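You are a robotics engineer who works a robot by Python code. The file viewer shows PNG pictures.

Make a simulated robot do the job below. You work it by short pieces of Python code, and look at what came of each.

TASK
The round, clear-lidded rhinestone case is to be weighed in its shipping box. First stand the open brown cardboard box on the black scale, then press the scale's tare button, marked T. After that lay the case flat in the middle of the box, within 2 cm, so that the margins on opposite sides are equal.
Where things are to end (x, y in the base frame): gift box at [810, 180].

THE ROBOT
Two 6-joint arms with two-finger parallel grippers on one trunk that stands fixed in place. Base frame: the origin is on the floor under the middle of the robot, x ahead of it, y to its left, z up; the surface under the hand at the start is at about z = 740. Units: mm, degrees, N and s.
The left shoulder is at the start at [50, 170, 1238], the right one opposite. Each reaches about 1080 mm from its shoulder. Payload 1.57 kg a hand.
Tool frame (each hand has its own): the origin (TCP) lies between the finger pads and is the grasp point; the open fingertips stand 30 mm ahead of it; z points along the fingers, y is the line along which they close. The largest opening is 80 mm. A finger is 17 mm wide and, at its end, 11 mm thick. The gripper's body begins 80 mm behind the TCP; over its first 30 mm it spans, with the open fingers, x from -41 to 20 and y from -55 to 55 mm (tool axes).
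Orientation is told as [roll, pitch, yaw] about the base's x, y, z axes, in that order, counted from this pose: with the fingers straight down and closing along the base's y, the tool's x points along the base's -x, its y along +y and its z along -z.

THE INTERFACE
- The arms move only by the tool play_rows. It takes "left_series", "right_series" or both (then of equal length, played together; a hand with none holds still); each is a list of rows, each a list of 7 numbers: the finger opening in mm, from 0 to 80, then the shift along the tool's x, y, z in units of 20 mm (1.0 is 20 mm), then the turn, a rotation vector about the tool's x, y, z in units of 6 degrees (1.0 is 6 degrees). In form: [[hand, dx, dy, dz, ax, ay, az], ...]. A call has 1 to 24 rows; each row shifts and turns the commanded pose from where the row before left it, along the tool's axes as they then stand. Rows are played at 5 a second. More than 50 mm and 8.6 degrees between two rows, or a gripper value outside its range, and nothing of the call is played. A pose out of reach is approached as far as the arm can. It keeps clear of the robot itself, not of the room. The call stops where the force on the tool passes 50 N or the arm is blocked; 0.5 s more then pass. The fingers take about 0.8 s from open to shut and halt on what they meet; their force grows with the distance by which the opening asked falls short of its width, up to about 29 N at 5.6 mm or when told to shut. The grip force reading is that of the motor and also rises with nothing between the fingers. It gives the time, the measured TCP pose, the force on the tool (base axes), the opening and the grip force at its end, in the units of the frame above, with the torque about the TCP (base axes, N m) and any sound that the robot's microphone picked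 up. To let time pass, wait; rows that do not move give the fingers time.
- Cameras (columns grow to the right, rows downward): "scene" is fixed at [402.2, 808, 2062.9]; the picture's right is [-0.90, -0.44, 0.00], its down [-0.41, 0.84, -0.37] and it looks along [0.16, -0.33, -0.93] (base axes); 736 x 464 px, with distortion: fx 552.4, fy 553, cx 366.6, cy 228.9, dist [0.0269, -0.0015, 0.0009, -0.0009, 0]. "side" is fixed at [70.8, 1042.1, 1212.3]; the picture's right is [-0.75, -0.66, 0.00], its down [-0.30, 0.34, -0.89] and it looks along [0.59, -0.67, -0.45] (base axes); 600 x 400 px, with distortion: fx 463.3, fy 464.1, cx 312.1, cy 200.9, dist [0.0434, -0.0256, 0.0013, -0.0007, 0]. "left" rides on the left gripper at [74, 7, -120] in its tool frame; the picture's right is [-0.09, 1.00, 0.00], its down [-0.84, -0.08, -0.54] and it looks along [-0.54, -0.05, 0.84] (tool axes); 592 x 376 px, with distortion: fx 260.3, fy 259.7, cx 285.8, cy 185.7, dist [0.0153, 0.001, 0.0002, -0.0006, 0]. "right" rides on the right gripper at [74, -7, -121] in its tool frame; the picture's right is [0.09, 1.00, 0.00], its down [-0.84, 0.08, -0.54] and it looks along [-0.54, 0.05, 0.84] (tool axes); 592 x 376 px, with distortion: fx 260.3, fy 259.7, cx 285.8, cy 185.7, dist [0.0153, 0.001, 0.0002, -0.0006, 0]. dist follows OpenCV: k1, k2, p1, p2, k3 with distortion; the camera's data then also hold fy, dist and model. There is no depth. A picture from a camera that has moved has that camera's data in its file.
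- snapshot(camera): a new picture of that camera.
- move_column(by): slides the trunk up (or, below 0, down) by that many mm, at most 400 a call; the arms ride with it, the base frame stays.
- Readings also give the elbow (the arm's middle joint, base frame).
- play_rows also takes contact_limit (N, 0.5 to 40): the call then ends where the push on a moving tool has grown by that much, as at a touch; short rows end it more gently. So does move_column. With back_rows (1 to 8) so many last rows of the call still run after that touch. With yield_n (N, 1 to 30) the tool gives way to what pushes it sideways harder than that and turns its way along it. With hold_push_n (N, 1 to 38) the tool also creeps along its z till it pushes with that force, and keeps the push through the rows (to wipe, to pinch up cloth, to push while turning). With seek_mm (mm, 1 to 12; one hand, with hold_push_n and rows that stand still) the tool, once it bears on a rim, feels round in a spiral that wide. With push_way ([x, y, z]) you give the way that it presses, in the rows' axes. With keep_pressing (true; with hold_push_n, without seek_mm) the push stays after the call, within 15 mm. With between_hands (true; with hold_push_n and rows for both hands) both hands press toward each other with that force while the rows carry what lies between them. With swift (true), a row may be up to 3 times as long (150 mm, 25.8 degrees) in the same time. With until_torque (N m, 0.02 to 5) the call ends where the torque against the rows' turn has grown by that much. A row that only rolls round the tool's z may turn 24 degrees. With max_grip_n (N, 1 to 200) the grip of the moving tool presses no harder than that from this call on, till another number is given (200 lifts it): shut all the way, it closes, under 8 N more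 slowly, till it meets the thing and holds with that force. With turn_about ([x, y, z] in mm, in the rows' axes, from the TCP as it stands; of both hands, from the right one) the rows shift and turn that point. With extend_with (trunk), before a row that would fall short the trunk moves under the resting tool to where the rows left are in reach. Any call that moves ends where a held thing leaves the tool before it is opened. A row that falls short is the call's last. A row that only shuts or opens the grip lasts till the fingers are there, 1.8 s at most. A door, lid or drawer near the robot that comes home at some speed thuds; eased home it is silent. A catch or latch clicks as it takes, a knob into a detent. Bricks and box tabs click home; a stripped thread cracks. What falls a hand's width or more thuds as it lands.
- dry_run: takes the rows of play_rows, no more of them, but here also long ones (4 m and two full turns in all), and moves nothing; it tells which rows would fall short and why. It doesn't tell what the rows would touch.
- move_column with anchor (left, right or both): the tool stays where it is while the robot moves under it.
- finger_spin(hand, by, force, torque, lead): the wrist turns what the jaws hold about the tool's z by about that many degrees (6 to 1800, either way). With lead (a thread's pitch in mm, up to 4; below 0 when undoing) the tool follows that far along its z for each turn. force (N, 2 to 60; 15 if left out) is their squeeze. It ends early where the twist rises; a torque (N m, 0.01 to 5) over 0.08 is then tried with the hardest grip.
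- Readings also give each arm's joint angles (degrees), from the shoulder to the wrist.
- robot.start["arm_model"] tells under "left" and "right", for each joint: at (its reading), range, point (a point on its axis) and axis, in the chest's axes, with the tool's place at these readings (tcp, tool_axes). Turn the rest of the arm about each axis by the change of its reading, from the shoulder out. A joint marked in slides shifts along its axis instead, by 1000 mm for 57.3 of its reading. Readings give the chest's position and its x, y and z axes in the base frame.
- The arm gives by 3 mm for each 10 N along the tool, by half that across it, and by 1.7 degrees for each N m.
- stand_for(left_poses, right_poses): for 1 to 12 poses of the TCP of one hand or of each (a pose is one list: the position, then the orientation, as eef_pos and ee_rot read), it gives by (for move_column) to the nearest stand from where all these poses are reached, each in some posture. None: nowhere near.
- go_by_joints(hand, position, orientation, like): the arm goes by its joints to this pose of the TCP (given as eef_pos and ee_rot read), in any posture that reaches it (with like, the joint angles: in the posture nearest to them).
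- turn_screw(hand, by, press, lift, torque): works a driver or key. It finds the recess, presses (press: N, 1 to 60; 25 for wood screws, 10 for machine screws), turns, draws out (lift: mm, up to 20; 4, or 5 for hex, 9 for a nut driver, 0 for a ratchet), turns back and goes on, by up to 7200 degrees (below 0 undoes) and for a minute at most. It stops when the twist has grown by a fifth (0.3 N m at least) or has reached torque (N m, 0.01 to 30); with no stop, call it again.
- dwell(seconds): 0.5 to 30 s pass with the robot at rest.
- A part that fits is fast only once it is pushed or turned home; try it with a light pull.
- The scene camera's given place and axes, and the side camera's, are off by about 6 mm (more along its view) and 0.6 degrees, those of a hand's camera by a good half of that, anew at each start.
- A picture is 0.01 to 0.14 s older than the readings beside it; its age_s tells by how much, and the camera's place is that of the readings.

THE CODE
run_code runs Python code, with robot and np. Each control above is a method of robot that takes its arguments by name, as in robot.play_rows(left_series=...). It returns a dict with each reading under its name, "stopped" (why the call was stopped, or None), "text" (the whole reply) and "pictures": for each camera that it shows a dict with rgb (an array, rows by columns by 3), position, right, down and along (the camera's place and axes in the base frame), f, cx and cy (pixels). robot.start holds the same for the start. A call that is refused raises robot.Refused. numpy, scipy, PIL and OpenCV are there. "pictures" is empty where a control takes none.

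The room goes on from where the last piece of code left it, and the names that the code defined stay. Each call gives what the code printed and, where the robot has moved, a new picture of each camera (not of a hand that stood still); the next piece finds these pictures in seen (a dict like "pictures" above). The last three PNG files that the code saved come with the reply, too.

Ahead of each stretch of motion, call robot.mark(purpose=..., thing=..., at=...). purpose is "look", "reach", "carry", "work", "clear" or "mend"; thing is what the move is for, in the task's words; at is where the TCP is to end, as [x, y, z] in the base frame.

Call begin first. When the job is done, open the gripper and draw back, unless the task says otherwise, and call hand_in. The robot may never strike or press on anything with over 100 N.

Request:
begin()

```text
The code runs in /workdir/runs/start0.
t: 0.0
left_eef_pos: [650.8, 170.5, 1016.9]
left_ee_rot: [0.1, 0.0, 0.0]
left_ft_force: [-0.7, 0.3, -0.6]
left_torque: [-0.03, 0.01, 0.0]
left_grip_width: 80.3
left_grip_force: 0.0
left_joint angles: [0.0, 0.0, 6.1, 5.3, 0.0, -89.9, 0.0]
left_elbow: [550.6, 172.4, 1238.2]
right_eef_pos: [784.0, 73.4, 1016.4]
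right_ee_rot: [0.0, 0.0, 0.0]
right_ft_force: [0.5, 1.1, -0.1]
right_torque: [0.0, 0.0, 0.0]
right_grip_width: 80.0
right_grip_force: 0.1
right_joint angles: [-18.3, 0.0, 10.6, 10.7, 0.0, -89.9, 18.3]
right_elbow: [687.2, 42.9, 1238.4]
trunk travel left (down, up): [-743.0, 227.0]
chest position: [3.2, 1.0, 1235.9]
chest axes: [[1.0, 0.0004, -0.0016], [-0.0004, 1.0, -0.0004], [0.0016, 0.0004, 1.0]]
at 0 s; pictures: scene, right, left, side
```

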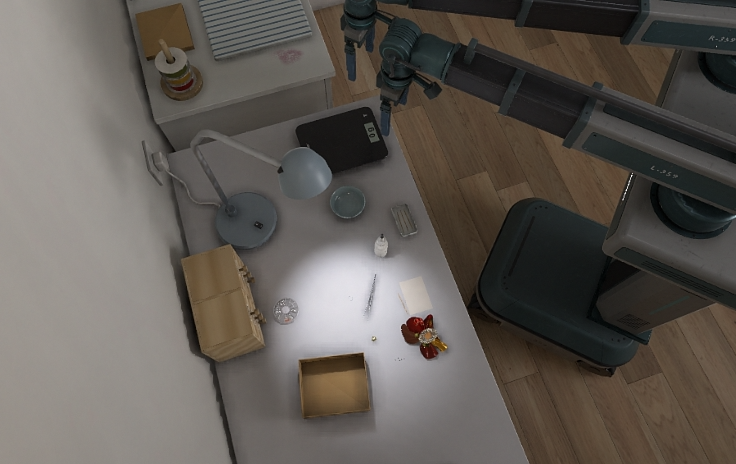

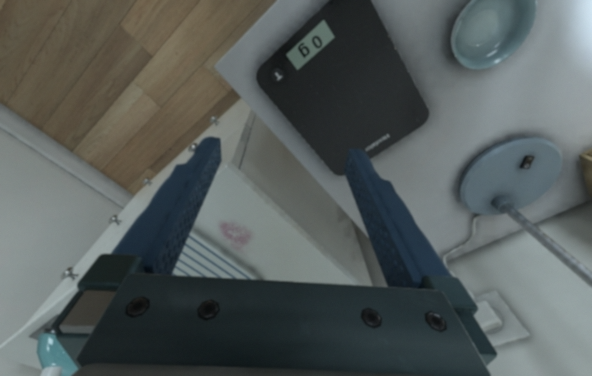

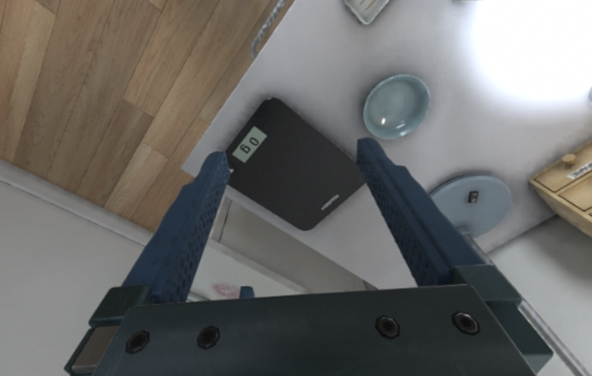

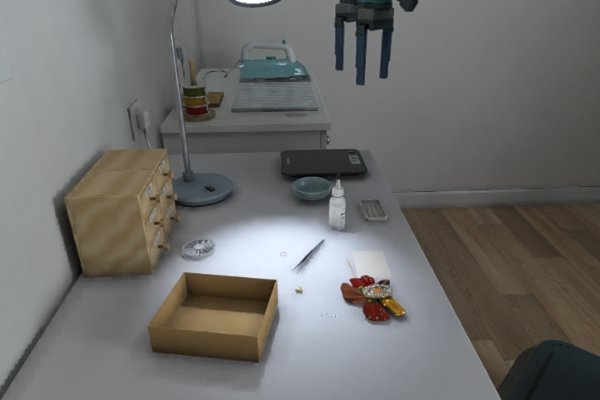

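```python
import cv2, json
from PIL import Image
S=robot.start
print(S.keys())
for k,v in S.items():
    if k not in('pictures',): print(k, v)
for k,p in S['pictures'].items():
    print(k,{a:(b if a!='rgb' else b.shape) for a,b in p.items()})
def save(name,img,box=None,s=3):
    if box: img=img[box[1]:box[3],box[0]:box[2]]
    Image.fromarray(cv2.resize(img,None,fx=s,fy=s,interpolation=cv2.INTER_CUBIC)).save(name)
P0=S['pictures']
save('a.png',P0['scene']['rgb'],(150,70,500,450),3)
save('b.png',P0['side']['rgb'],(50,120,450,400),3)
save('c.png',P0['right']['rgb'],(200,0,592,240),3)
```

```text
dict_keys(['stopped', 'text', 't', 'left_eef_pos', 'left_ee_rot', 'left_ft_force', 'left_torque', 'left_grip_width', 'left_grip_force', 'left_joint angles', 'left_elbow', 'right_eef_pos', 'right_ee_rot', 'right_ft_force', 'right_torque', 'right_grip_width', 'right_grip_force', 'right_joint angles', 'right_elbow', 'trunk travel left (down, up)', 'chest position', 'chest axes', 'pictures', 'arm_model'])
stopped None
text t: 0.0
left_eef_pos: [650.8, 170.5, 1016.9]
left_ee_rot: [0.1, 0.0, 0.0]
left_ft_force: [-0.7, 0.3, -0.6]
left_torque: [-0.03, 0.01, 0.0]
left_grip_width: 80.3
left_grip_force: 0.0
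left_joint angles: [0.0, 0.0, 6.1, 5.3, 0.0, -89.9, 0.0]
left_elbow: [550.6, 172.4, 1238.2]
right_eef_pos: [784.0, 73.4, 1016.4]
right_ee_rot: [0.0, 0.0, 0.0]
right_ft_force: [0.5, 1.1, -0.1]
right_torque: [0.0, 0.0, 0.0]
right_grip_width: 80.0
right_grip_force: 0.1
right_joint angles: [-18.3, 0.0, 10.6, 10.7, 0.0, -89.9, 18.3]
right_elbow: [687.2, 42.9, 1238.4]
trunk travel left (down, up): [-743.0, 227.0]
chest position: [3.2, 1.0, 1235.9]
chest axes: [[1.0, 0.0004, -0.0016], [-0.0004, 1.0, -0.0004], [0.0016, 0.0004, 1.0]]
t 0.0
left_eef_pos [650.8, 170.5, 1016.9]
left_ee_rot [0.1, 0.0, 0.0]
left_ft_force [-0.7, 0.3, -0.6]
left_torque [-0.03, 0.01, 0.0]
left_grip_width 80.3
left_grip_force 0.0
left_joint angles [0.0, 0.0, 6.1, 5.3, 0.0, -89.9, 0.0]
left_elbow [550.6, 172.4, 1238.2]
right_eef_pos [784.0, 73.4, 1016.4]
right_ee_rot [0.0, 0.0, 0.0]
right_ft_force [0.5, 1.1, -0.1]
right_torque [0.0, 0.0, 0.0]
right_grip_width 80.0
right_grip_force 0.1
right_joint angles [-18.3, 0.0, 10.6, 10.7, 0.0, -89.9, 18.3]
right_elbow [687.2, 42.9, 1238.4]
trunk travel left (down, up) [-743.0, 227.0]
chest position [3.2, 1.0, 1235.9]
chest axes [[1.0, 0.0004, -0.0016], [-0.0004, 1.0, -0.0004], [0.0016, 0.0004, 1.0]]
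arm_model {'left': {'at': [0.0, 0.0, 6.12, 5.33, -0.01, -89.93, 0.01], 'range': [[-107.0, 107.0], [0.0, 0.0], [0.0, 14.0], [0.0, 14.0], [-164.0, 164.0], [-115.0, 115.0], [-172.0, 172.0]], 'point': [[48.2, 169.6, -109.1], [48.1, 169.5, 0.9], [434.8, 169.5, 1.5], [547.8, 169.5, 1.6], [547.8, 169.5, 1.6], [647.8, 169.5, 1.8], [648.0, 169.6, -63.2]], 'axis': [[-0.0016, -0.0004, 1.0], [0.0, 0.0, 0.0], [1.0, 0.0, 0.0016], [1.0, 0.0, 0.0016], [-1.0, 0.0, -0.0016], [0.0, -1.0, -0.0005], [-0.0028, -0.0005, 1.0]], 'slides': [False, False, True, True, False, False, False], 'tcp': [648.5, 169.6, -218.2], 'tool_axes': [[-1.0, -0.0001, -0.0028], [-0.0001, 1.0, 0.0005], [0.0028, 0.0005, -1.0]]}, 'right': {'at': [-18.35, 0.01, 10.57, 10.7, -0.02, -89.94, 18.33], 'range': [[-107.0, 107.0], [0.0, 0.0], [0.0, 14.0], [0.0, 14.0], [-164.0, 164.0], [-115.0, 115.0], [-172.0, 172.0]], 'point': [[48.2, -170.4, -109.3], [48.1, -170.5, 0.7], [488.9, -24.3, 1.5], [685.2, 40.8, 1.8], [685.2, 40.8, 1.8], [780.2, 72.3, 2.0], [780.3, 72.3, -63.0]], 'axis': [[0.0016, 0.0004, -1.0], [0.0, 0.0, 0.0], [0.9492, 0.3147, 0.0016], [0.9492, 0.3147, 0.0016], [0.9492, 0.3147, 0.0016], [0.3147, -0.9492, 0.0004], [0.0026, 0.0004, -1.0]], 'slides': [False, False, True, True, False, False, False], 'tcp': [780.7, 72.4, -218.0], 'tool_axes': [[-1.0, -0.0003, -0.0026], [-0.0003, 1.0, 0.0004], [0.0026, 0.0004, -1.0]]}}
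scene {'position': array([ 402.2,  808. , 2062.9]), 'right': array([-0.8982, -0.4395,  0.    ]), 'down': array([-0.4089,  0.8356, -0.3669]), 'along': array([ 0.1613, -0.3296, -0.9303]), 'f': 552.4, 'cx': 366.6, 'cy': 228.9, 'fy': 553.0, 'dist': array([ 0.0269, -0.0015,  0.0009, -0.0009,  0.    ]), 'model': 'radial', 'age_s': 0.067, 'rgb': (464, 736, 3)}
right {'position': array([ 710.9,   66.9, 1136.7]), 'right': array([-9.360e-02,  9.956e-01,  4.000e-04]), 'down': array([0.8368, 0.0785, 0.5417]), 'along': array([ 0.5393,  0.0511, -0.8406]), 'f': 260.3, 'cx': 285.8, 'cy': 185.7, 'fy': 259.7, 'dist': array([ 0.0153,  0.001 ,  0.0002, -0.0006,  0.    ]), 'model': 'radial', 'age_s': 0.023, 'rgb': (376, 592, 3)}
left {'position': array([ 577. ,  176.8, 1137.3]), 'right': array([9.200e-02, 9.958e-01, 1.000e-04]), 'down': array([ 0.8373, -0.0774,  0.5411]), 'along': array([ 0.5388, -0.0497, -0.8409]), 'f': 260.3, 'cx': 285.8, 'cy': 185.7, 'fy': 259.7, 'dist': array([ 0.0153,  0.001 ,  0.0002, -0.0006,  0.    ]), 'model': 'radial', 'age_s': 0.032, 'rgb': (376, 592, 3)}
side {'position': array([  70.8, 1042.1, 1212.3]), 'right': array([-0.7546, -0.6562,  0.    ]), 'down': array([-0.2956,  0.34  , -0.8928]), 'along': array([ 0.5858, -0.6737, -0.4505]), 'f': 463.3, 'cx': 312.1, 'cy': 200.9, 'fy': 464.1, 'dist': array([ 0.0434, -0.0256,  0.0013, -0.0007,  0.    ]), 'model': 'radial', 'age_s': 0.085, 'rgb': (400, 600, 3)}
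at 0 s; pictures: a.png, b.png, c.png
```

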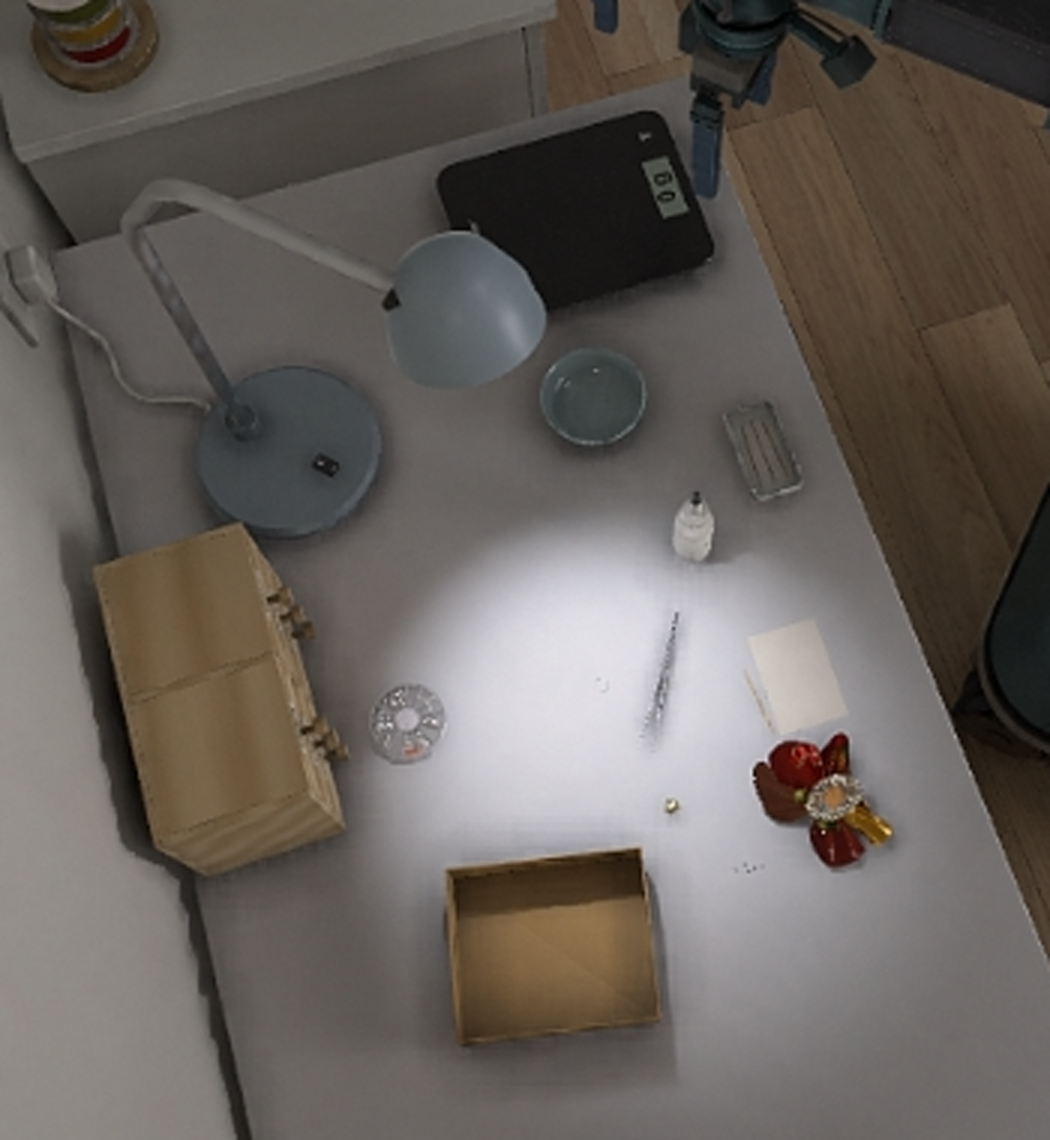

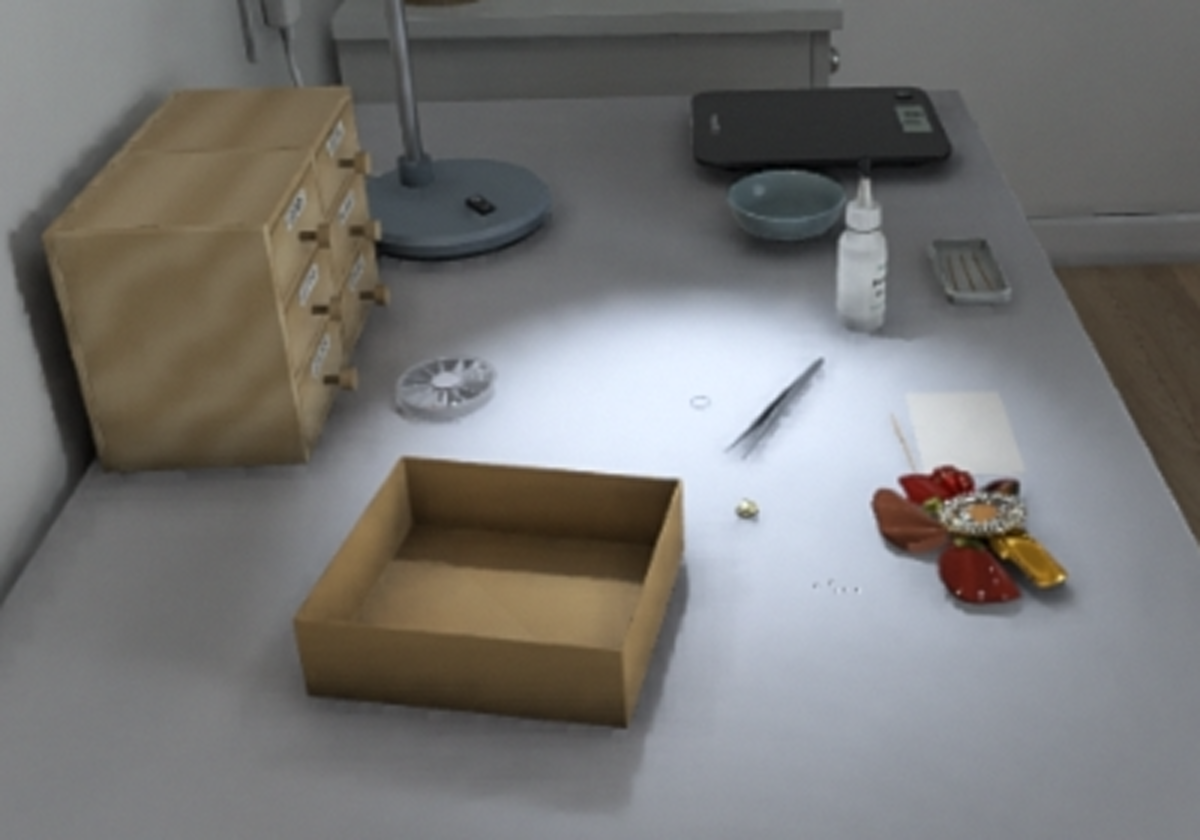

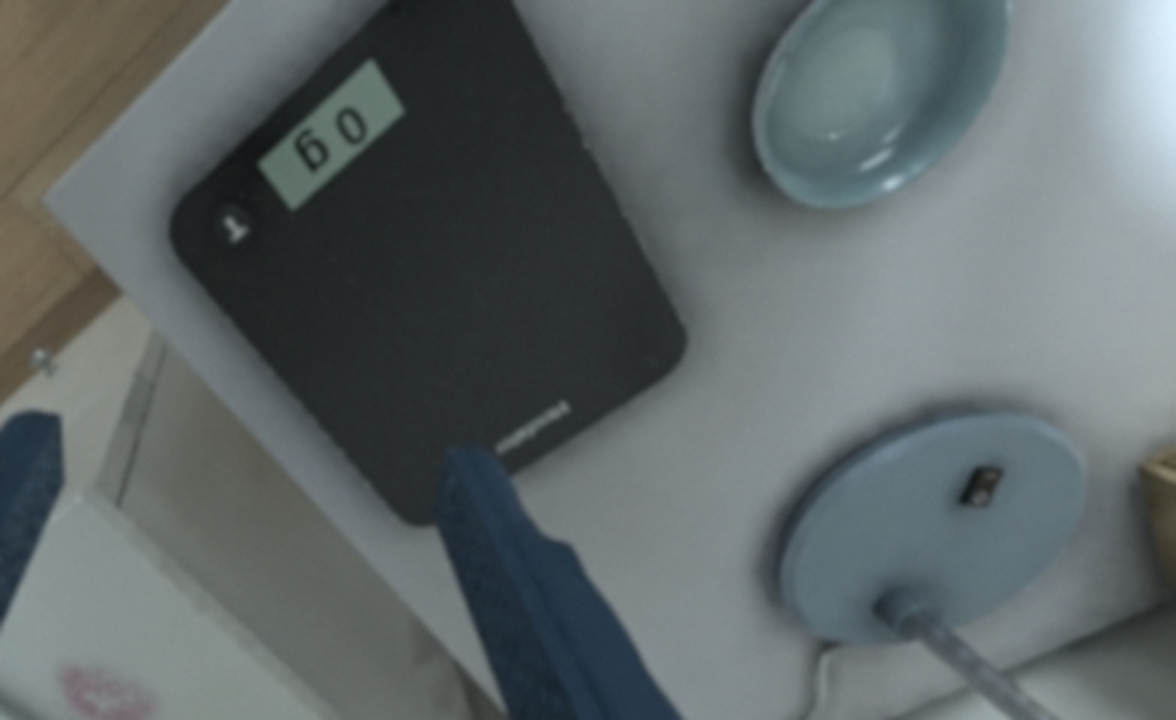

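```python
from scipy.spatial.transform import Rotation as Rot
def K(p): return np.array([[p['f'],0,p['cx']],[0,p['fy'],p['cy']],[0,0,1.]])
def Rc(p): return np.array([p['right'],p['down'],p['along']]).T
def ray(p,uv):
    n=cv2.undistortPoints(np.array([[uv]],float),K(p),np.array(p['dist'],float))[0,0]
    d=Rc(p)@np.array([n[0],n[1],1]); return np.array(p['position'],float),d/np.linalg.norm(d)
def onz(p,uv,z):
    o,d=ray(p,uv); return o+d*(z-o[2])/d[2]
def tri(*obs):
    A=np.zeros((3,3));b=np.zeros(3);rs=[]
    for p,uv in obs:
        o,d=ray(p,uv);M=np.eye(3)-np.outer(d,d);A+=M;b+=M@o;rs.append((o,M))
    X=np.linalg.solve(A,b)
    return X.round(1),[round(float(np.linalg.norm(M@(X-o))),1) for o,M in rs]
def proj(p,X):
    X=np.atleast_2d(np.array(X,float)); Xc=(X-p['position'])@Rc(p)
    uv,_=cv2.projectPoints(Xc,np.zeros(3),np.zeros(3),K(p),np.array(p['dist'],float)); return uv[:,0]
def un(uv,box,s): return ((uv[0]+.5)/s-.5+box[0],(uv[1]+.5)/s-.5+box[1])
sc=lambda u,v:(P0['scene'],un((u,v),(150,70),3))
sd=lambda u,v:(P0['side'],un((u,v),(50,120),3))
rt=lambda u,v:(P0['right'],un((u,v),(200,0),3))
print('box rim')
for a,b in [((447,870),(403,458)),((640,849),(682,479)),((661,1019),(625,651)),((460,1044),(296,619))]:
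    print(tri(sc(*a),sd(*b)))
print('box bottom',onz(*sd(308,694),740),onz(*sd(627,726),740))
print('case',tri(sc(407,720),sd(446,379)))
print('T',tri(sc(645,136),sd(905,94),rt(233,227)),tri(sc(645,136),rt(233,227)))
print('table corner',tri(sd(958,91),rt(46,200)), tri(sd(958,91),rt(46,200),(P0['left'],(181,167))))
print('lamp switch',tri(sc(325,464),sd(480,204),rt(982,486),(P0['left'],(473.5,197))))
print('bead',tri(sc(671,805),sd(746,509)))
print('bottle top',tri(sc(697,494),sd(865,160)))
print('drawer top corners',tri(sc(242,523),sd(349,88)),tri(sc(308,795),sd(268,226)),tri(sc(155,845),sd(46,234)))
save('a.png',P0['left']['rgb'],(170,60,450,260),4)
save('b.png',P0['side']['rgb'],(130,0,430,200),4)
save('c.png',P0['scene']['rgb'],(170,90,420,260),5)
```

```text
box rim
(array([625.5, 711.2, 775.5]), [3.3, 3.3])
(array([499.2, 631. , 777.3]), [1.2, 1.2])
(array([431. , 734.6, 775.8]), [1.4, 1.4])
(array([556.3, 816.4, 777.2]), [3.1, 3.1])
box bottom [551.16032451 823.45652759 740.        ] [426.42889352 741.90958397 740.        ]
case (array([717.7, 618.8, 742.6]), [3.7, 3.7])
T (array([778.8,  57.4, 762.1]), [9.0, 5.5, 5.0]) (array([772.4,  62.3, 788.4]), [0.4, 0.4])
table corner (array([778.6, -25.9, 736.8]), [1.1, 1.1]) (array([778.4, -25.6, 736.7]), [1.1, 1.2, 0.4])
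lamp switch (array([871.5, 468.9, 766.8]), [12.0, 6.0, 4.2, 8.0])
bead (array([496.5, 583.7, 732.2]), [2.5, 2.5])
bottle top (array([576.1, 378.5, 853.7]), [3.6, 3.6])
drawer top corners (array([870.9, 563.1, 882.8]), [5.3, 5.3]) (array([719.6, 715.8, 884.2]), [2.0, 2.0]) (array([798.7, 794.4, 883.5]), [3.8, 3.8])
at 0 s; pictures: a.png, b.png, c.png
```

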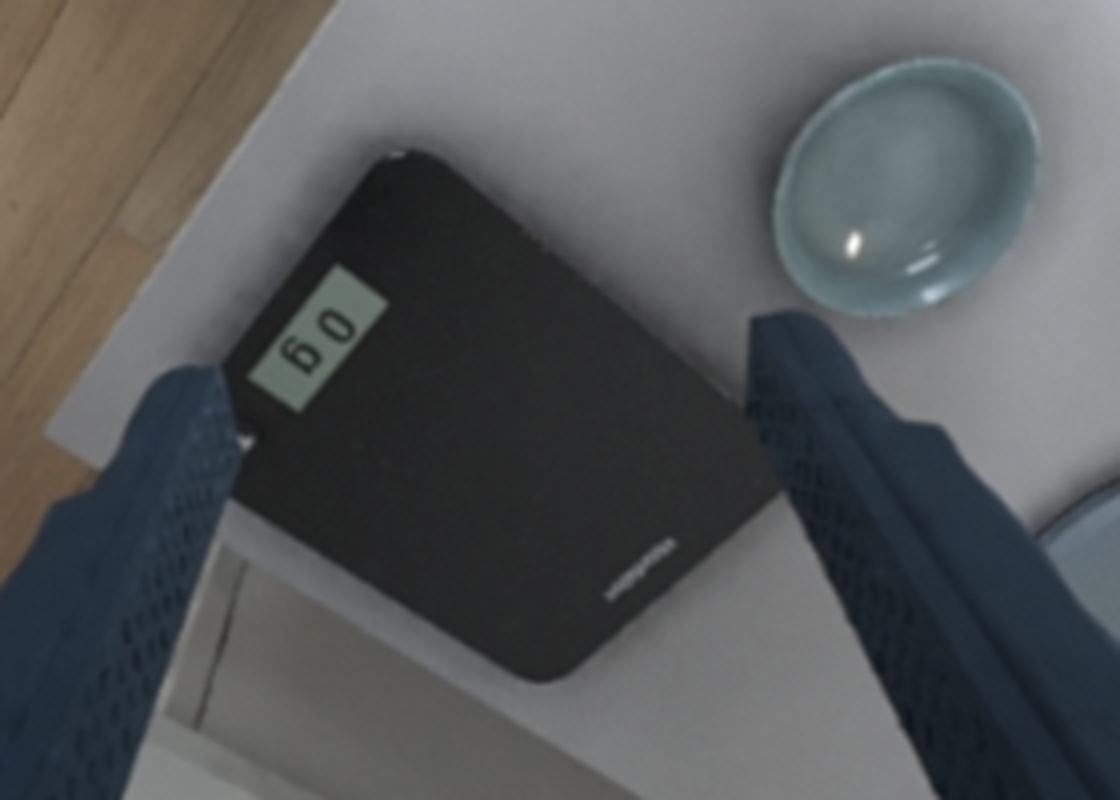

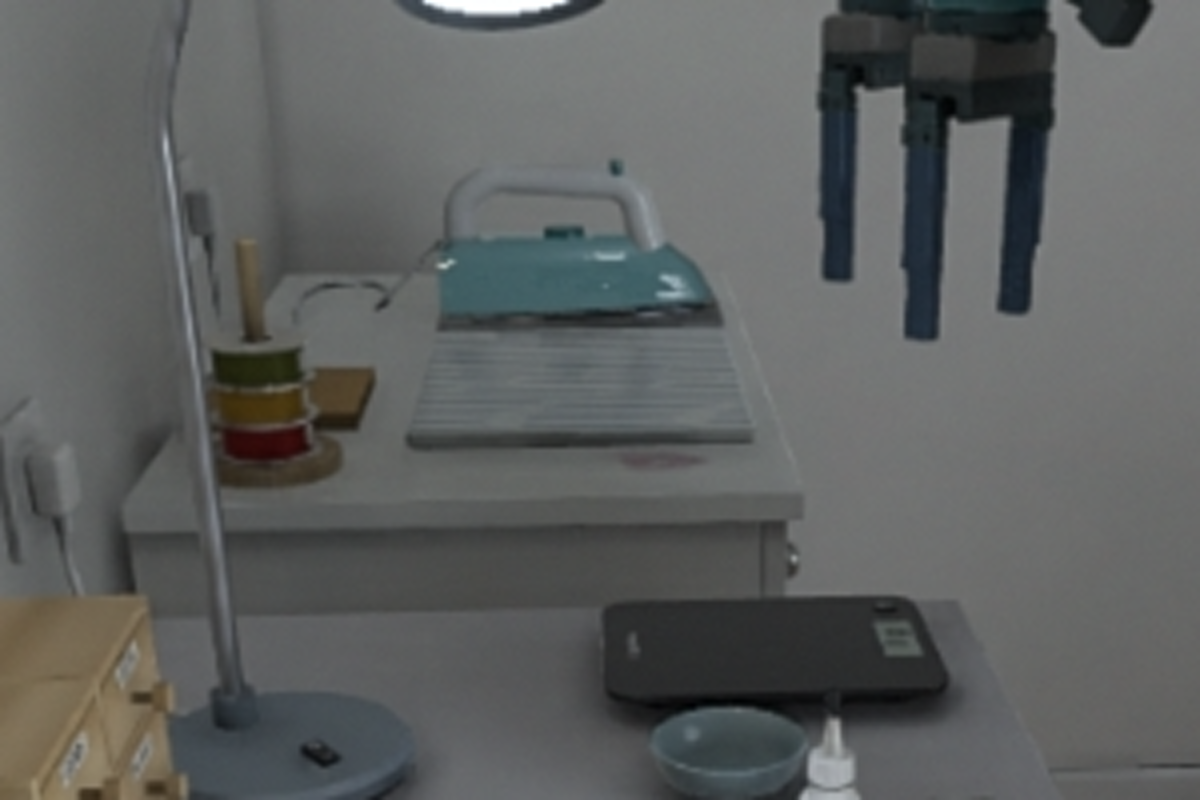

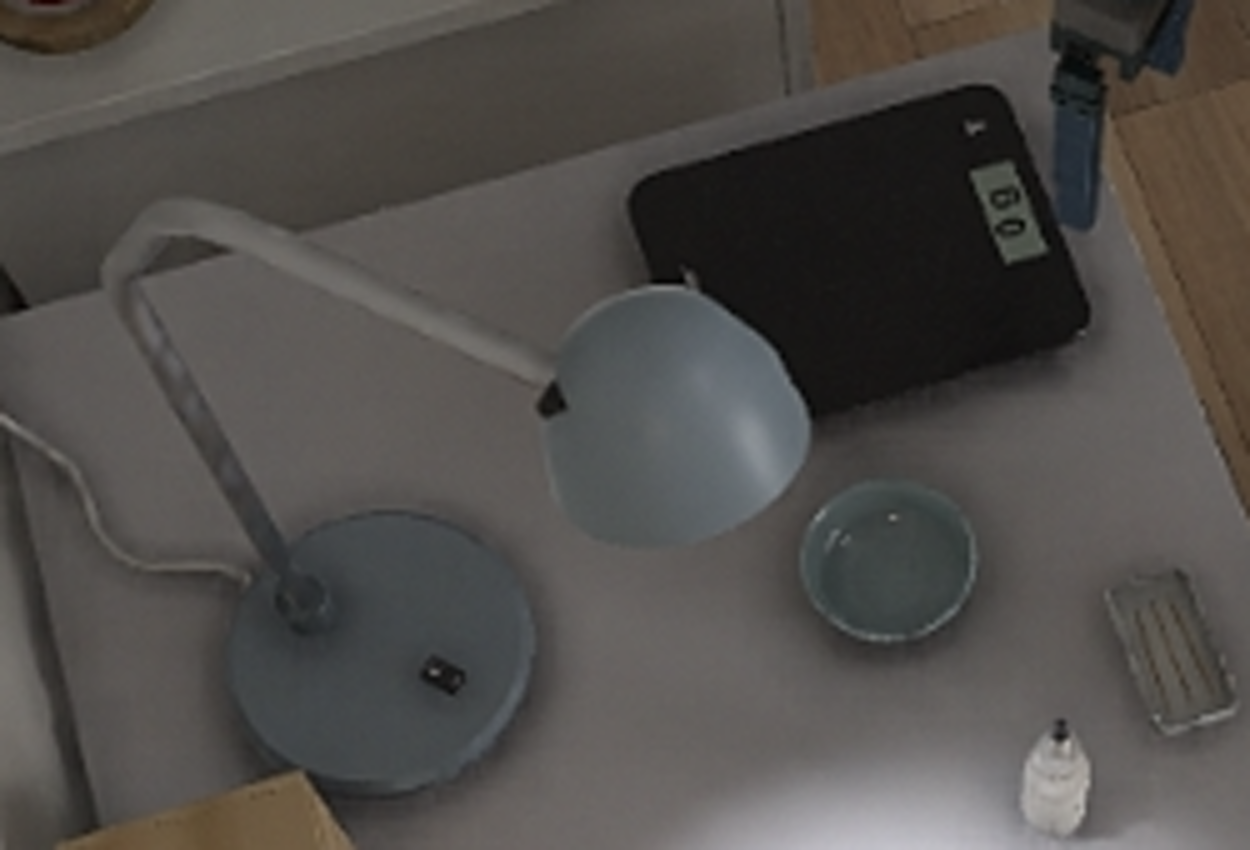

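```python
lf=lambda u,v:(P0['left'],un((u,v),(170,60),4))
sd2=lambda u,v:(P0['side'],un((u,v),(130,0),4))
sc2=lambda u,v:(P0['scene'],un((u,v),(170,90),5))
print('shade',tri(sc2(680,425),sd2(500,-15)))
for X in [[650.8,170.5+45.5,987],[650.8,170.5-45.5,987],[784,73.4+45.5,986.4],[784,73.4-45.5,986.4]]:
    print(X,proj(P0['scene'],X),proj(P0['side'],X))
print(sd2(921,339)[1],sd2(1014,313)[1],sd2(837,280)[1],sc2(1075,228)[1])
def br(img,g=0.6): return (255*(img/255.)**g).astype(np.uint8)
save('a.png',br(P0['scene']['rgb']),(320,0,520,150),6)
save('b.png',br(P0['scene']['rgb']),(260,280,400,430),8)
save('c.png',br(P0['scene']['rgb']),None,2)
```

```text
shade (array([ 707.6,  448.8, 1166.3]), [6.4, 6.4])
[650.8, 216.0, 987] [[383.07876398 138.69894364]] [[360.67023627  83.85178827]]
[650.8, 125.0, 987] [[400.14863959 107.56384898]] [[384.0819201  76.967085 ]]
[784, 118.9, 986.4] [[349.38322464  84.29698316]] [[339.59074787  69.2744161 ]]
[784, 27.900000000000006, 986.4] [[366.51829957  55.59315632]] [[361.26693748  63.96270535]]
(359.875, 84.375) (383.125, 77.875) (338.875, 69.625) (384.6, 135.2)
at 0 s; pictures: a.png, b.png, c.png
```

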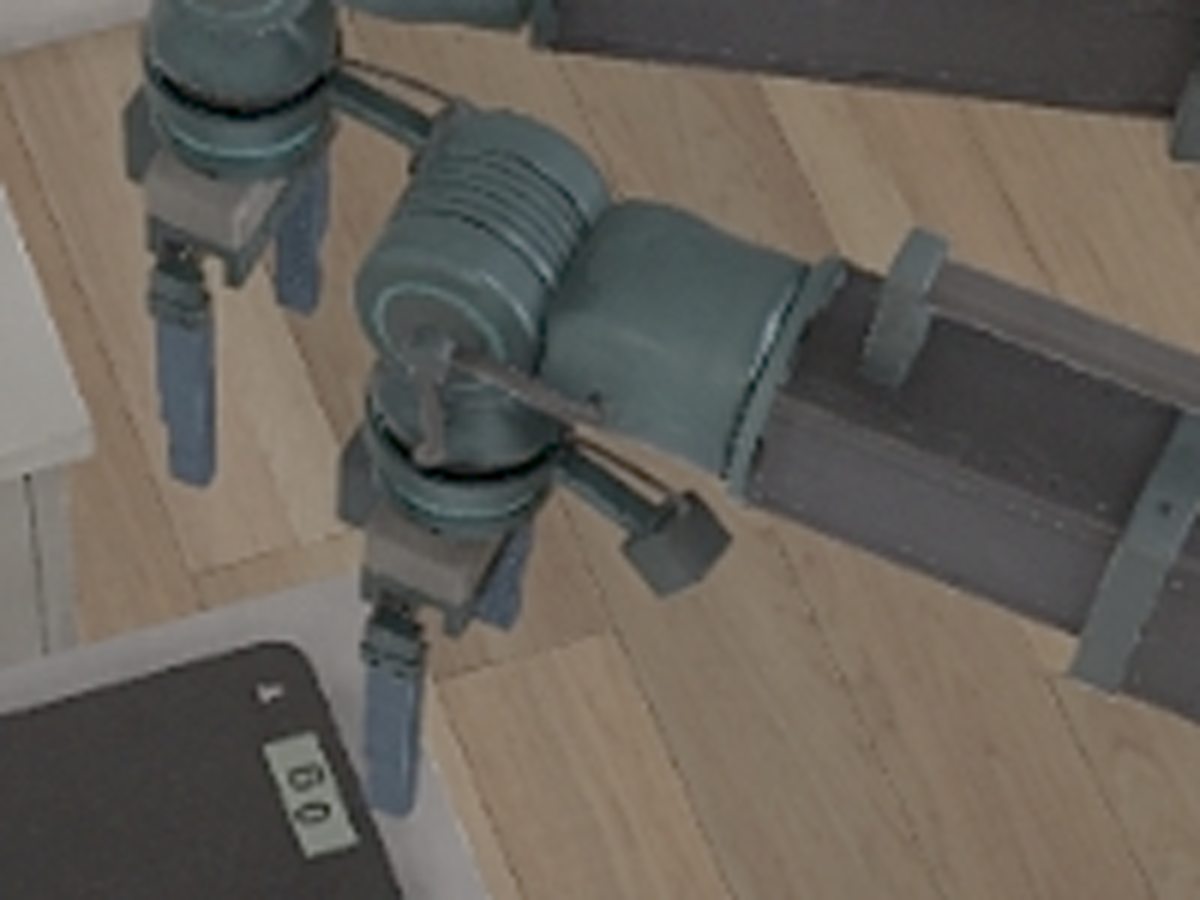

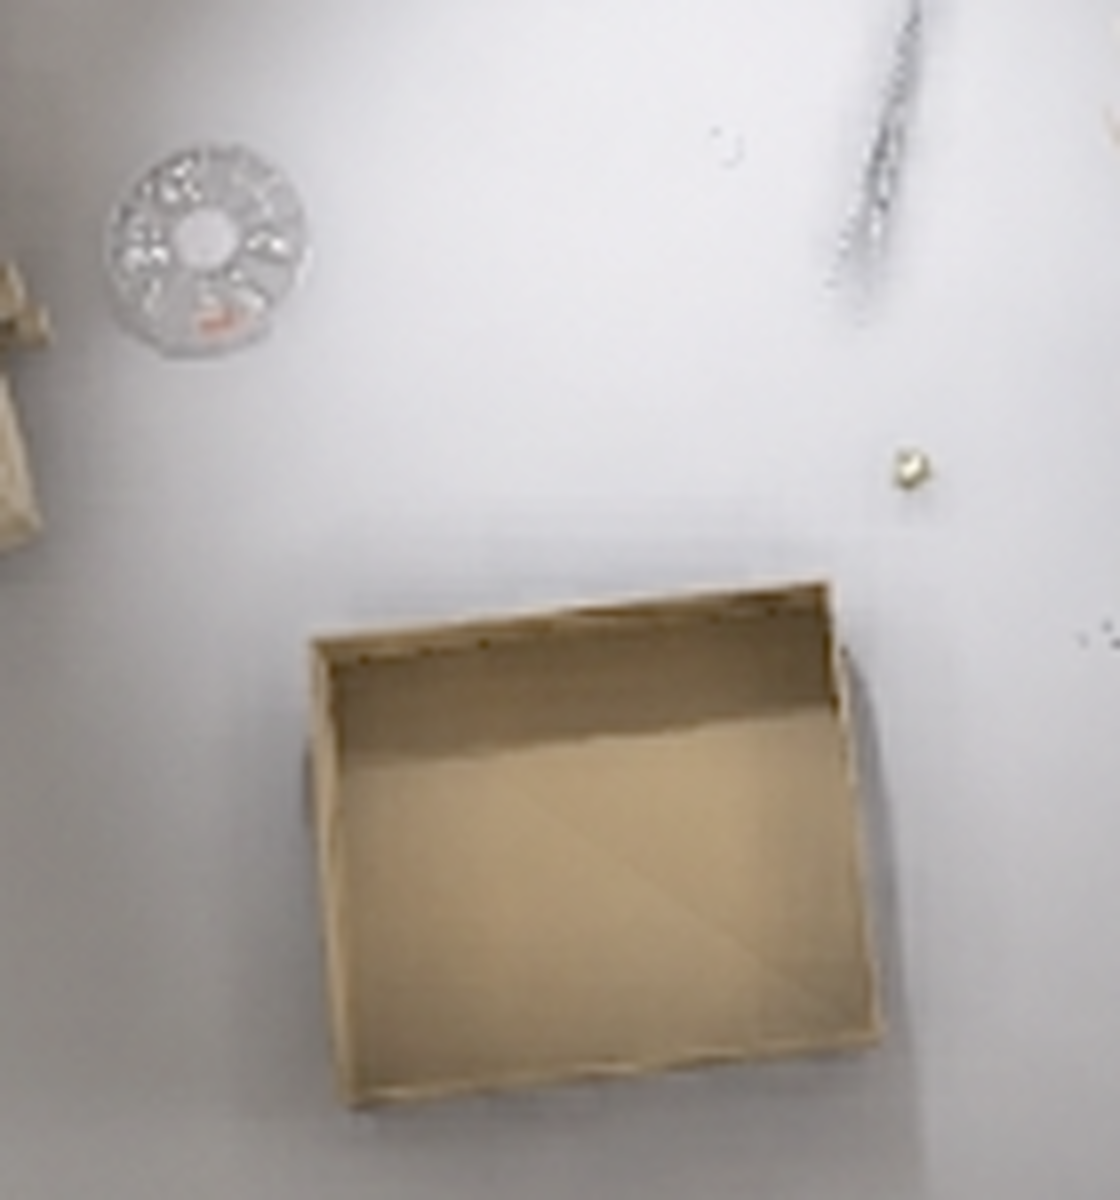

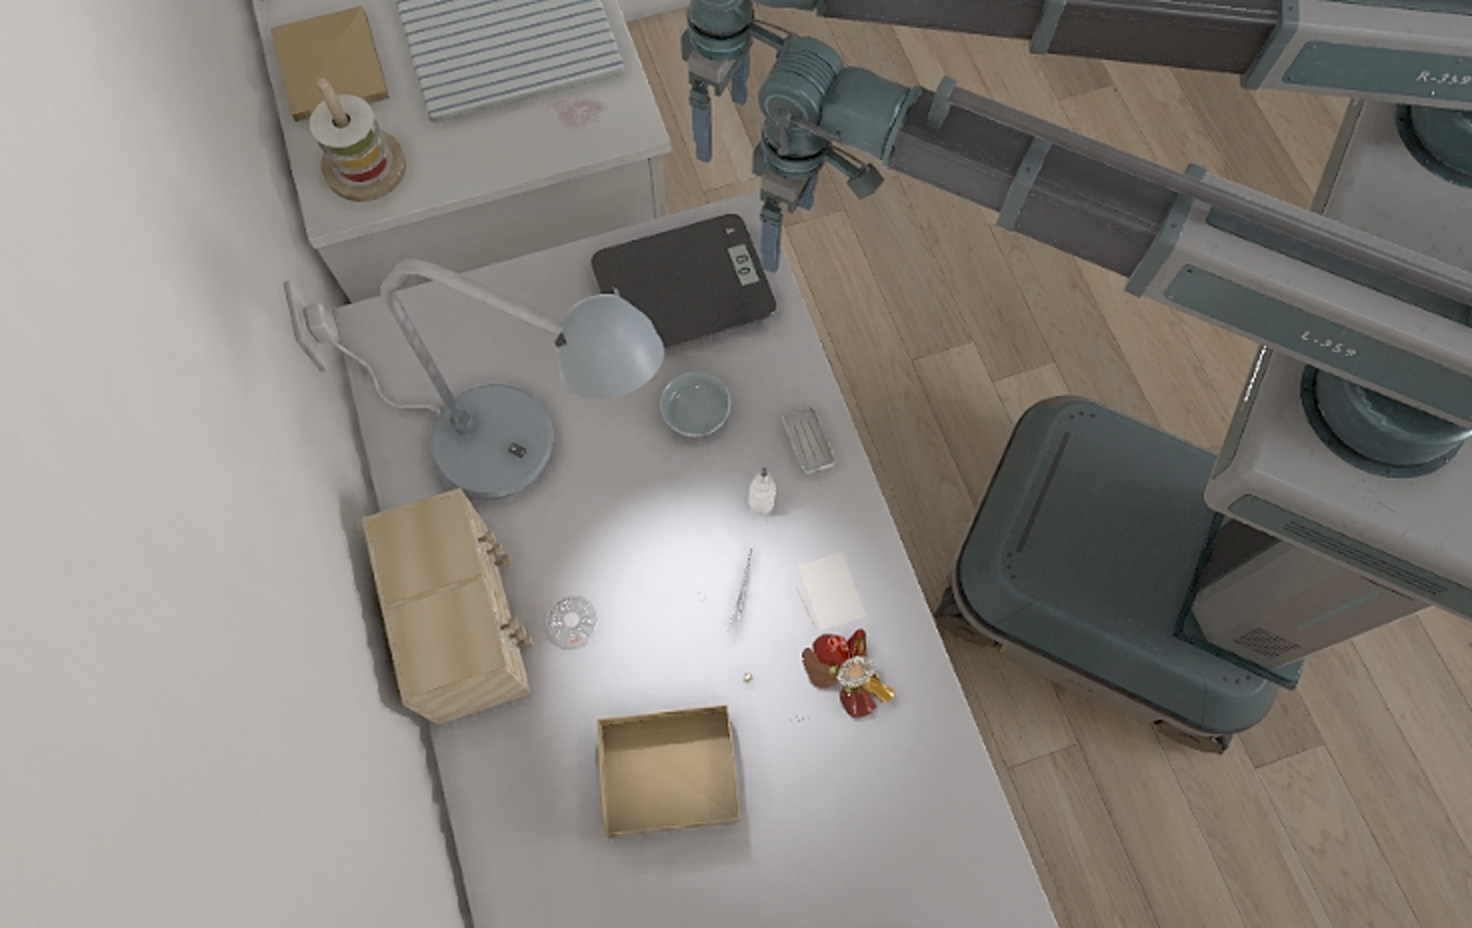

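```python
from scipy.optimize import least_squares
sc3=lambda u,v:(P0['scene'],un((u,v),(320,0),6))
sc4=lambda u,v:(P0['scene'],un((u,v),(260,280),8))
for k in P0: P0[k]['name']=k
def adj(p,c):
    q=dict(p); R=Rc(p); q['position']=np.array(p['position'])+R@c[:3]
    R2=R@Rot.from_rotvec(np.radians(c[3:])).as_matrix()
    q['right'],q['down'],q['along']=R2.T; return q
pts={
'b0':[sc4(313,640),sd(403,458)],'b1':[sc4(829,583),sd(682,479)],'b2':[sc4(881,1040),sd(625,651)],'b3':[sc4(348,1105),sd(296,619)],
'case':[sc4(206,238),sd(446,379)],
'T':[sc3(269,693),sd2(885,605),rt(233,227)],
'tc':[sd(958,91),rt(46,200),lf(45,433)],
'sw':[sc2(443,676),sd2(320,751),rt(982,486),(P0['left'],(473.5,197))],
'bead':[sc4(911,468),sd(746,509)],
'bot':[sc2(1061,722),sd2(834,692)],
'd0':[sc(242,523),sd(349,88)],'d1':[sc(308,795),sd(268,226)],'d2':[sc(155,845),sd(46,234)],
'L0':[sc3(311,731),rt(257,162),lf(248,376),sd2(910,620)],
'L1':[sc3(358,843),rt(372,59),lf(337,264),sd2(923,655)],
'L2':[sc3(310,858),rt(405,108),lf(389,303),sd2(882,656)],
'L3':[sc3(264,744),rt(293,211),lf(299,413),sd2(872,621)],
'logo':[rt(533,428),lf(641,570),sd2(632,645)],
'f0':[sc3(391,812),sd2(921,338)],'f1':[sc3(497,626),sd2(1014,312)],'f2':[sc3(192,484),sd2(837,279)],'f3':[sc3(297,310)],
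}
known={'f0':[650.8,216,987],'f1':[650.8,125,987],'f2':[784,118.9,986.4],'f3':[784,27.9,986.4]}
cams=['scene','side','left','right']
def BA(pts,known,extra=None):
    names=list(pts)
    X0=[known[n] if n in known else tri(*pts[n])[0] for n in names]
    def res(x):
        C={c:x[6*i:6*i+6] for i,c in enumerate(cams)}; X=dict(zip(names,x[24:].reshape(-1,3))); r=[]
        for c in cams:
            s=1 if c in('scene','side') else .55
            r+=list(C[c][:3]/(np.array([4,4,7])*s))+list(C[c][3:]/(.4*s))
        for n in names:
            for p,uv in pts[n]: r+=list((proj(adj(p,C[p['name']]),X[n])[0]-uv)/.5)
            if n in known: r+=list((X[n]-known[n])/1.5)
        if extra: r+=extra(X)
        return np.array(r)
    o=least_squares(res,np.r_[np.zeros(24),np.ravel(X0)],loss='soft_l1')
    x=o.x
    return {c:x[6*i:6*i+6] for i,c in enumerate(cams)},dict(zip(names,x[24:].reshape(-1,3))),o
def ex(X):
    r=[]
    for g in(['b0','b1','b2','b3'],['d0','d1','d2'],['L0','L1','L2','L3','logo']):
        z=np.array([X[n][2] for n in g]); r+=list((z-z.mean())/.5)
    return r
C,X,o=BA(pts,known,ex)
np.set_printoptions(precision=2,suppress=True)
print(o.cost,C)
for n in X: print(n,X[n])
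A=lambda p:adj(p,C[p['name']])
for rows in ([[80,0,0,2,0,0,0]]*5,):
    print(robot.dry_run(left_series=rows)['text'])
    print(robot.dry_run(left_series=rows,right_series=rows)['text'])
```

```text
16.25896230592171 {'scene': array([ 0.06, -1.16,  1.33, -0.47, -0.07, -0.64]), 'side': array([ 0.48,  2.42, -0.67,  0.14,  0.11, -0.17]), 'left': array([-3.34,  0.74,  3.41, -0.06, -0.22,  0.17]), 'right': array([-1.76,  2.9 , -3.06, -0.11, -0.03, -0.02])}
b0 [615.4  718.47 782.81]
b1 [491.73 637.24 782.99]
b2 [423.14 740.71 782.97]
b3 [547.16 821.89 783.08]
case [708.45 626.5  748.36]
T [779.63  59.99 759.16]
tc [779.97 -29.51 737.34]
sw [872.8  471.32 762.82]
bead [489.01 591.5  739.29]
bot [571.03 386.58 858.03]
d0 [860.85 572.25 886.78]
d1 [710.65 721.9  886.96]
d2 [788.22 800.72 886.82]
L0 [752.47  68.53 757.36]
L1 [710.09 111.9  757.27]
L2 [726.49 129.12 757.35]
L3 [770.58  86.18 757.43]
logo [863.89 224.73 757.31]
f0 [650.64 216.26 987.01]
f1 [650.56 125.33 986.7 ]
f2 [783.6  119.62 986.61]
f3 [783.92  28.25 986.12]
left hand would fall short: row 1, 2, 3, 4, 5 (row 1: the arm can't take that pose from this posture; short by 39.0 mm and 0.0 degrees; the last pose is in reach with the trunk moved by -200.0 mm; with extend_with the robot looks for a place from which the rows are in reach)
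left hand would fall short: row 1, 2, 3, 4, 5 (row 1: the arm can't take that pose from this posture; short by 39.0 mm and 0.0 degrees; the last pose is in reach with the trunk moved by -200.0 mm; with extend_with the robot looks for a place from which the rows are in reach)
right hand would fall short: row 1, 2, 3, 4, 5 (row 1: the arm can't take that pose from this posture; short by 39.0 mm and 0.0 degrees; the last pose is in reach with the trunk moved by -200.0 mm; with extend_with the robot looks for a place from which the rows are in reach)
at 0 s; pictures: scene, side
```

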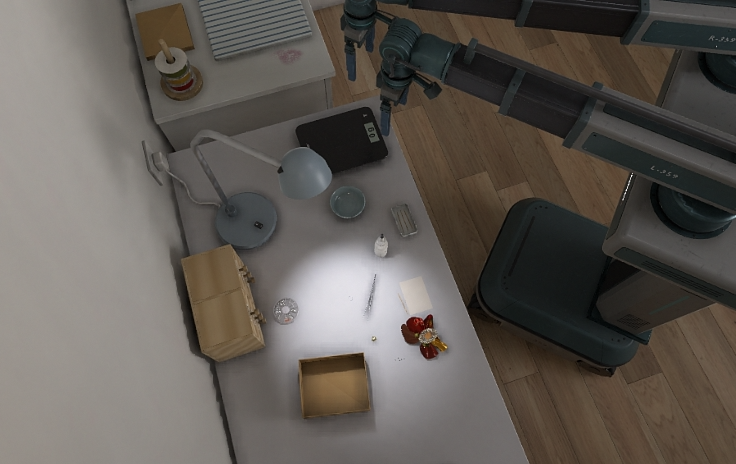

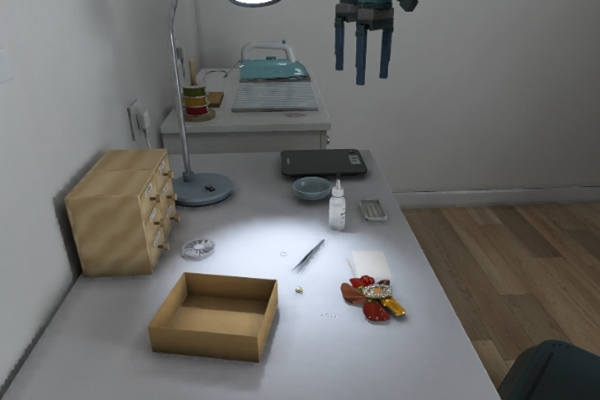

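```python
def oz(obs,z): return onz(A(obs[0]),obs[1],z).round(1)
def tr(*obs): return tri(*[(A(p),uv) for p,uv in obs])
print('scale outline')
for ob in [lf(400,135),lf(540,700),lf(230,497),lf(780,492),lf(745,405),rt(160,228),rt(697,345),rt(415,540),sc2(618,185),sc2(995,75),sc2(1098,330)]: print(oz(ob,757))
print('shade',tr(sc2(680,425),sd2(500,-15)))
for uv in [(810,430),(680,285),(545,420),(640,548),(760,510),(770,350)]:
    print(uv,[oz(sc2(*uv),z) for z in (1140,1170,1220)])
print('bowl',tr(sc2(888,560),sd2(729,740),lf(907,187)))
print('knobs',tr(sc(330,745),sd(325,234)),tr(sc(347,752),sd(353,378)))
print('drawer bottom',oz(sc(346,828),738),oz(sd(309,461),738))
print('table edge',oz((P0['scene'],(528,462)),738),oz((P0['scene'],(466,308)),738))
print('cabinet corner',tr((P0['scene'],(335,72)),sd2(803,492)), oz((P0['right'],(226,163)),800))
print('case edge',[oz(sc4(*uv),748) for uv in[(108,250),(308,235),(212,141),(200,345)]])
B=np.array([X[n] for n in('b0','b1','b2','b3')]); print(B.mean(0))
for i in range(4):
    d=B[(i+1)%4]-B[i]; print(np.linalg.norm(d),np.degrees(np.arctan2(d[1],d[0])))
def ortho(p,z,x0,x1,y0,y1,s=1.5):
    # picture: up = +x, left = +y
    xs=np.arange(x1,x0,-1/s); ys=np.arange(y1,y0,-1/s)
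    G=np.stack(np.meshgrid(xs,ys,indexing='ij'),-1); W=np.c_[G.reshape(-1,2),np.full(G.shape[0]*G.shape[1],z)]
    Xc=(W-p['position'])@Rc(p); x=Xc[:,0]/Xc[:,2]; y=Xc[:,1]/Xc[:,2]; k1,k2,p1,p2,k3=p['dist']; r2=x*x+y*y
    f=1+k1*r2+k2*r2*r2; u=p['f']*(x*f+2*p1*x*y+p2*(r2+2*x*x))+p['cx']; v=p['fy']*(y*f+p1*(r2+2*y*y)+2*p2*x*y)+p['cy']
    u[Xc[:,2]<1]=-10
    im=cv2.remap(br(p['rgb'],.7),u.reshape(G.shape[:2]).astype('f4'),v.reshape(G.shape[:2]).astype('f4'),cv2.INTER_CUBIC)
    st=100 if s<2.5 else 20
    ov=im.copy()
    for a in range(int(np.ceil(x0/st)*st),int(x1),st):
        r=int(round((x1-a)*s)); cv2.line(ov,(0,r),(im.shape[1],r),(0,255,0),1)
    for a in range(int(np.ceil(y0/st)*st),int(y1),st):
        r=int(round((y1-a)*s)); cv2.line(ov,(r,0),(r,im.shape[0]),(0,255,0),1)
    im=cv2.addWeighted(im,.75,ov,.25,0)
    for a in range(int(np.ceil(x0/st)*st),int(x1),st): cv2.putText(im,str(a),(2,int((x1-a)*s)-2),0,.45,(255,0,0),1)
    for a in range(int(np.ceil(y0/st)*st),int(y1),st): cv2.putText(im,str(a),(int((y1-a)*s)+2,12),0,.45,(255,0,0),1)
    return im
Image.fromarray(ortho(A(P0['scene']),740,250,1100,-250,950,1.1)).save('a.png')
Image.fromarray(ortho(A(P0['right']),757,650,970,0,320,3)).save('b.png')
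Image.fromarray(ortho(A(P0['left']),757,650,970,0,320,3)).save('c.png')
```

```text
scale outline
[665.7 141.5 757. ]
[939.2 174.9 757. ]
[808.2  49.1 757. ]
[828.2 284.  757. ]
[784.6 267.1 757. ]
[783.6  26.6 757. ]
[813.4 292.9 757. ]
[938.3 177.1 757. ]
[937.3 179.6 757. ]
[785.8  24.2 757. ]
[665.4 141.7 757. ]
shade (array([ 703.1,  455.7, 1166.3]), [3.5, 3.5])
(810, 430) [array([ 665.6,  422.8, 1140. ]), array([ 657. ,  435.2, 1170. ]), array([ 642.8,  456.1, 1220. ])]
(680, 285) [array([ 738.1,  391. , 1140. ]), array([ 727.2,  404.5, 1170. ]), array([ 709.1,  427.1, 1220. ])]
(545, 420) [array([ 755.3,  463.5, 1140. ]), array([ 743.8,  474.6, 1170. ]), array([ 724.7,  493.2, 1220. ])]
(640, 548) [array([ 698.4,  493. , 1140. ]), array([ 688.8,  503.2, 1170. ]), array([ 672.8,  520.2, 1220. ])]
(760, 510) [array([ 666.6,  459.9, 1140. ]), array([ 658. ,  471.1, 1170. ]), array([ 643.7,  489.9, 1220. ])]
(770, 350) [array([ 694.6,  400. , 1140. ]), array([ 685.1,  413.3, 1170. ]), array([ 669.3,  435.3, 1220. ])]
bowl (array([699.4, 316. , 769.2]), [1.6, 0.3, 1.8])
knobs (array([721.4, 683.8, 865.1]), [0.1, 0.1]) (array([735. , 672.5, 760. ]), [0.6, 0.6])
drawer bottom [710.2 721.9 738. ] [709.8 722.1 738. ]
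table edge [ 65.1 679.2 738. ] [320.  424.4 738. ]
cabinet corner (array([902. ,  -0.9, 801. ]), [0.4, 0.4]) [900.   -5.7 800. ]
case edge [array([732.9, 642.5, 748. ]), array([681.4, 611.6, 748. ]), array([721.6, 599.4, 748. ]), array([693.9, 655. , 748. ])]
[519.36 729.58 782.96]
147.96406976943297 -146.70345371259694
124.13625701449773 123.53877779666156
148.22223553139222 33.21137505570733
123.91537814515685 -56.58011815325587
at 0 s; pictures: a.png, b.png, c.png
```

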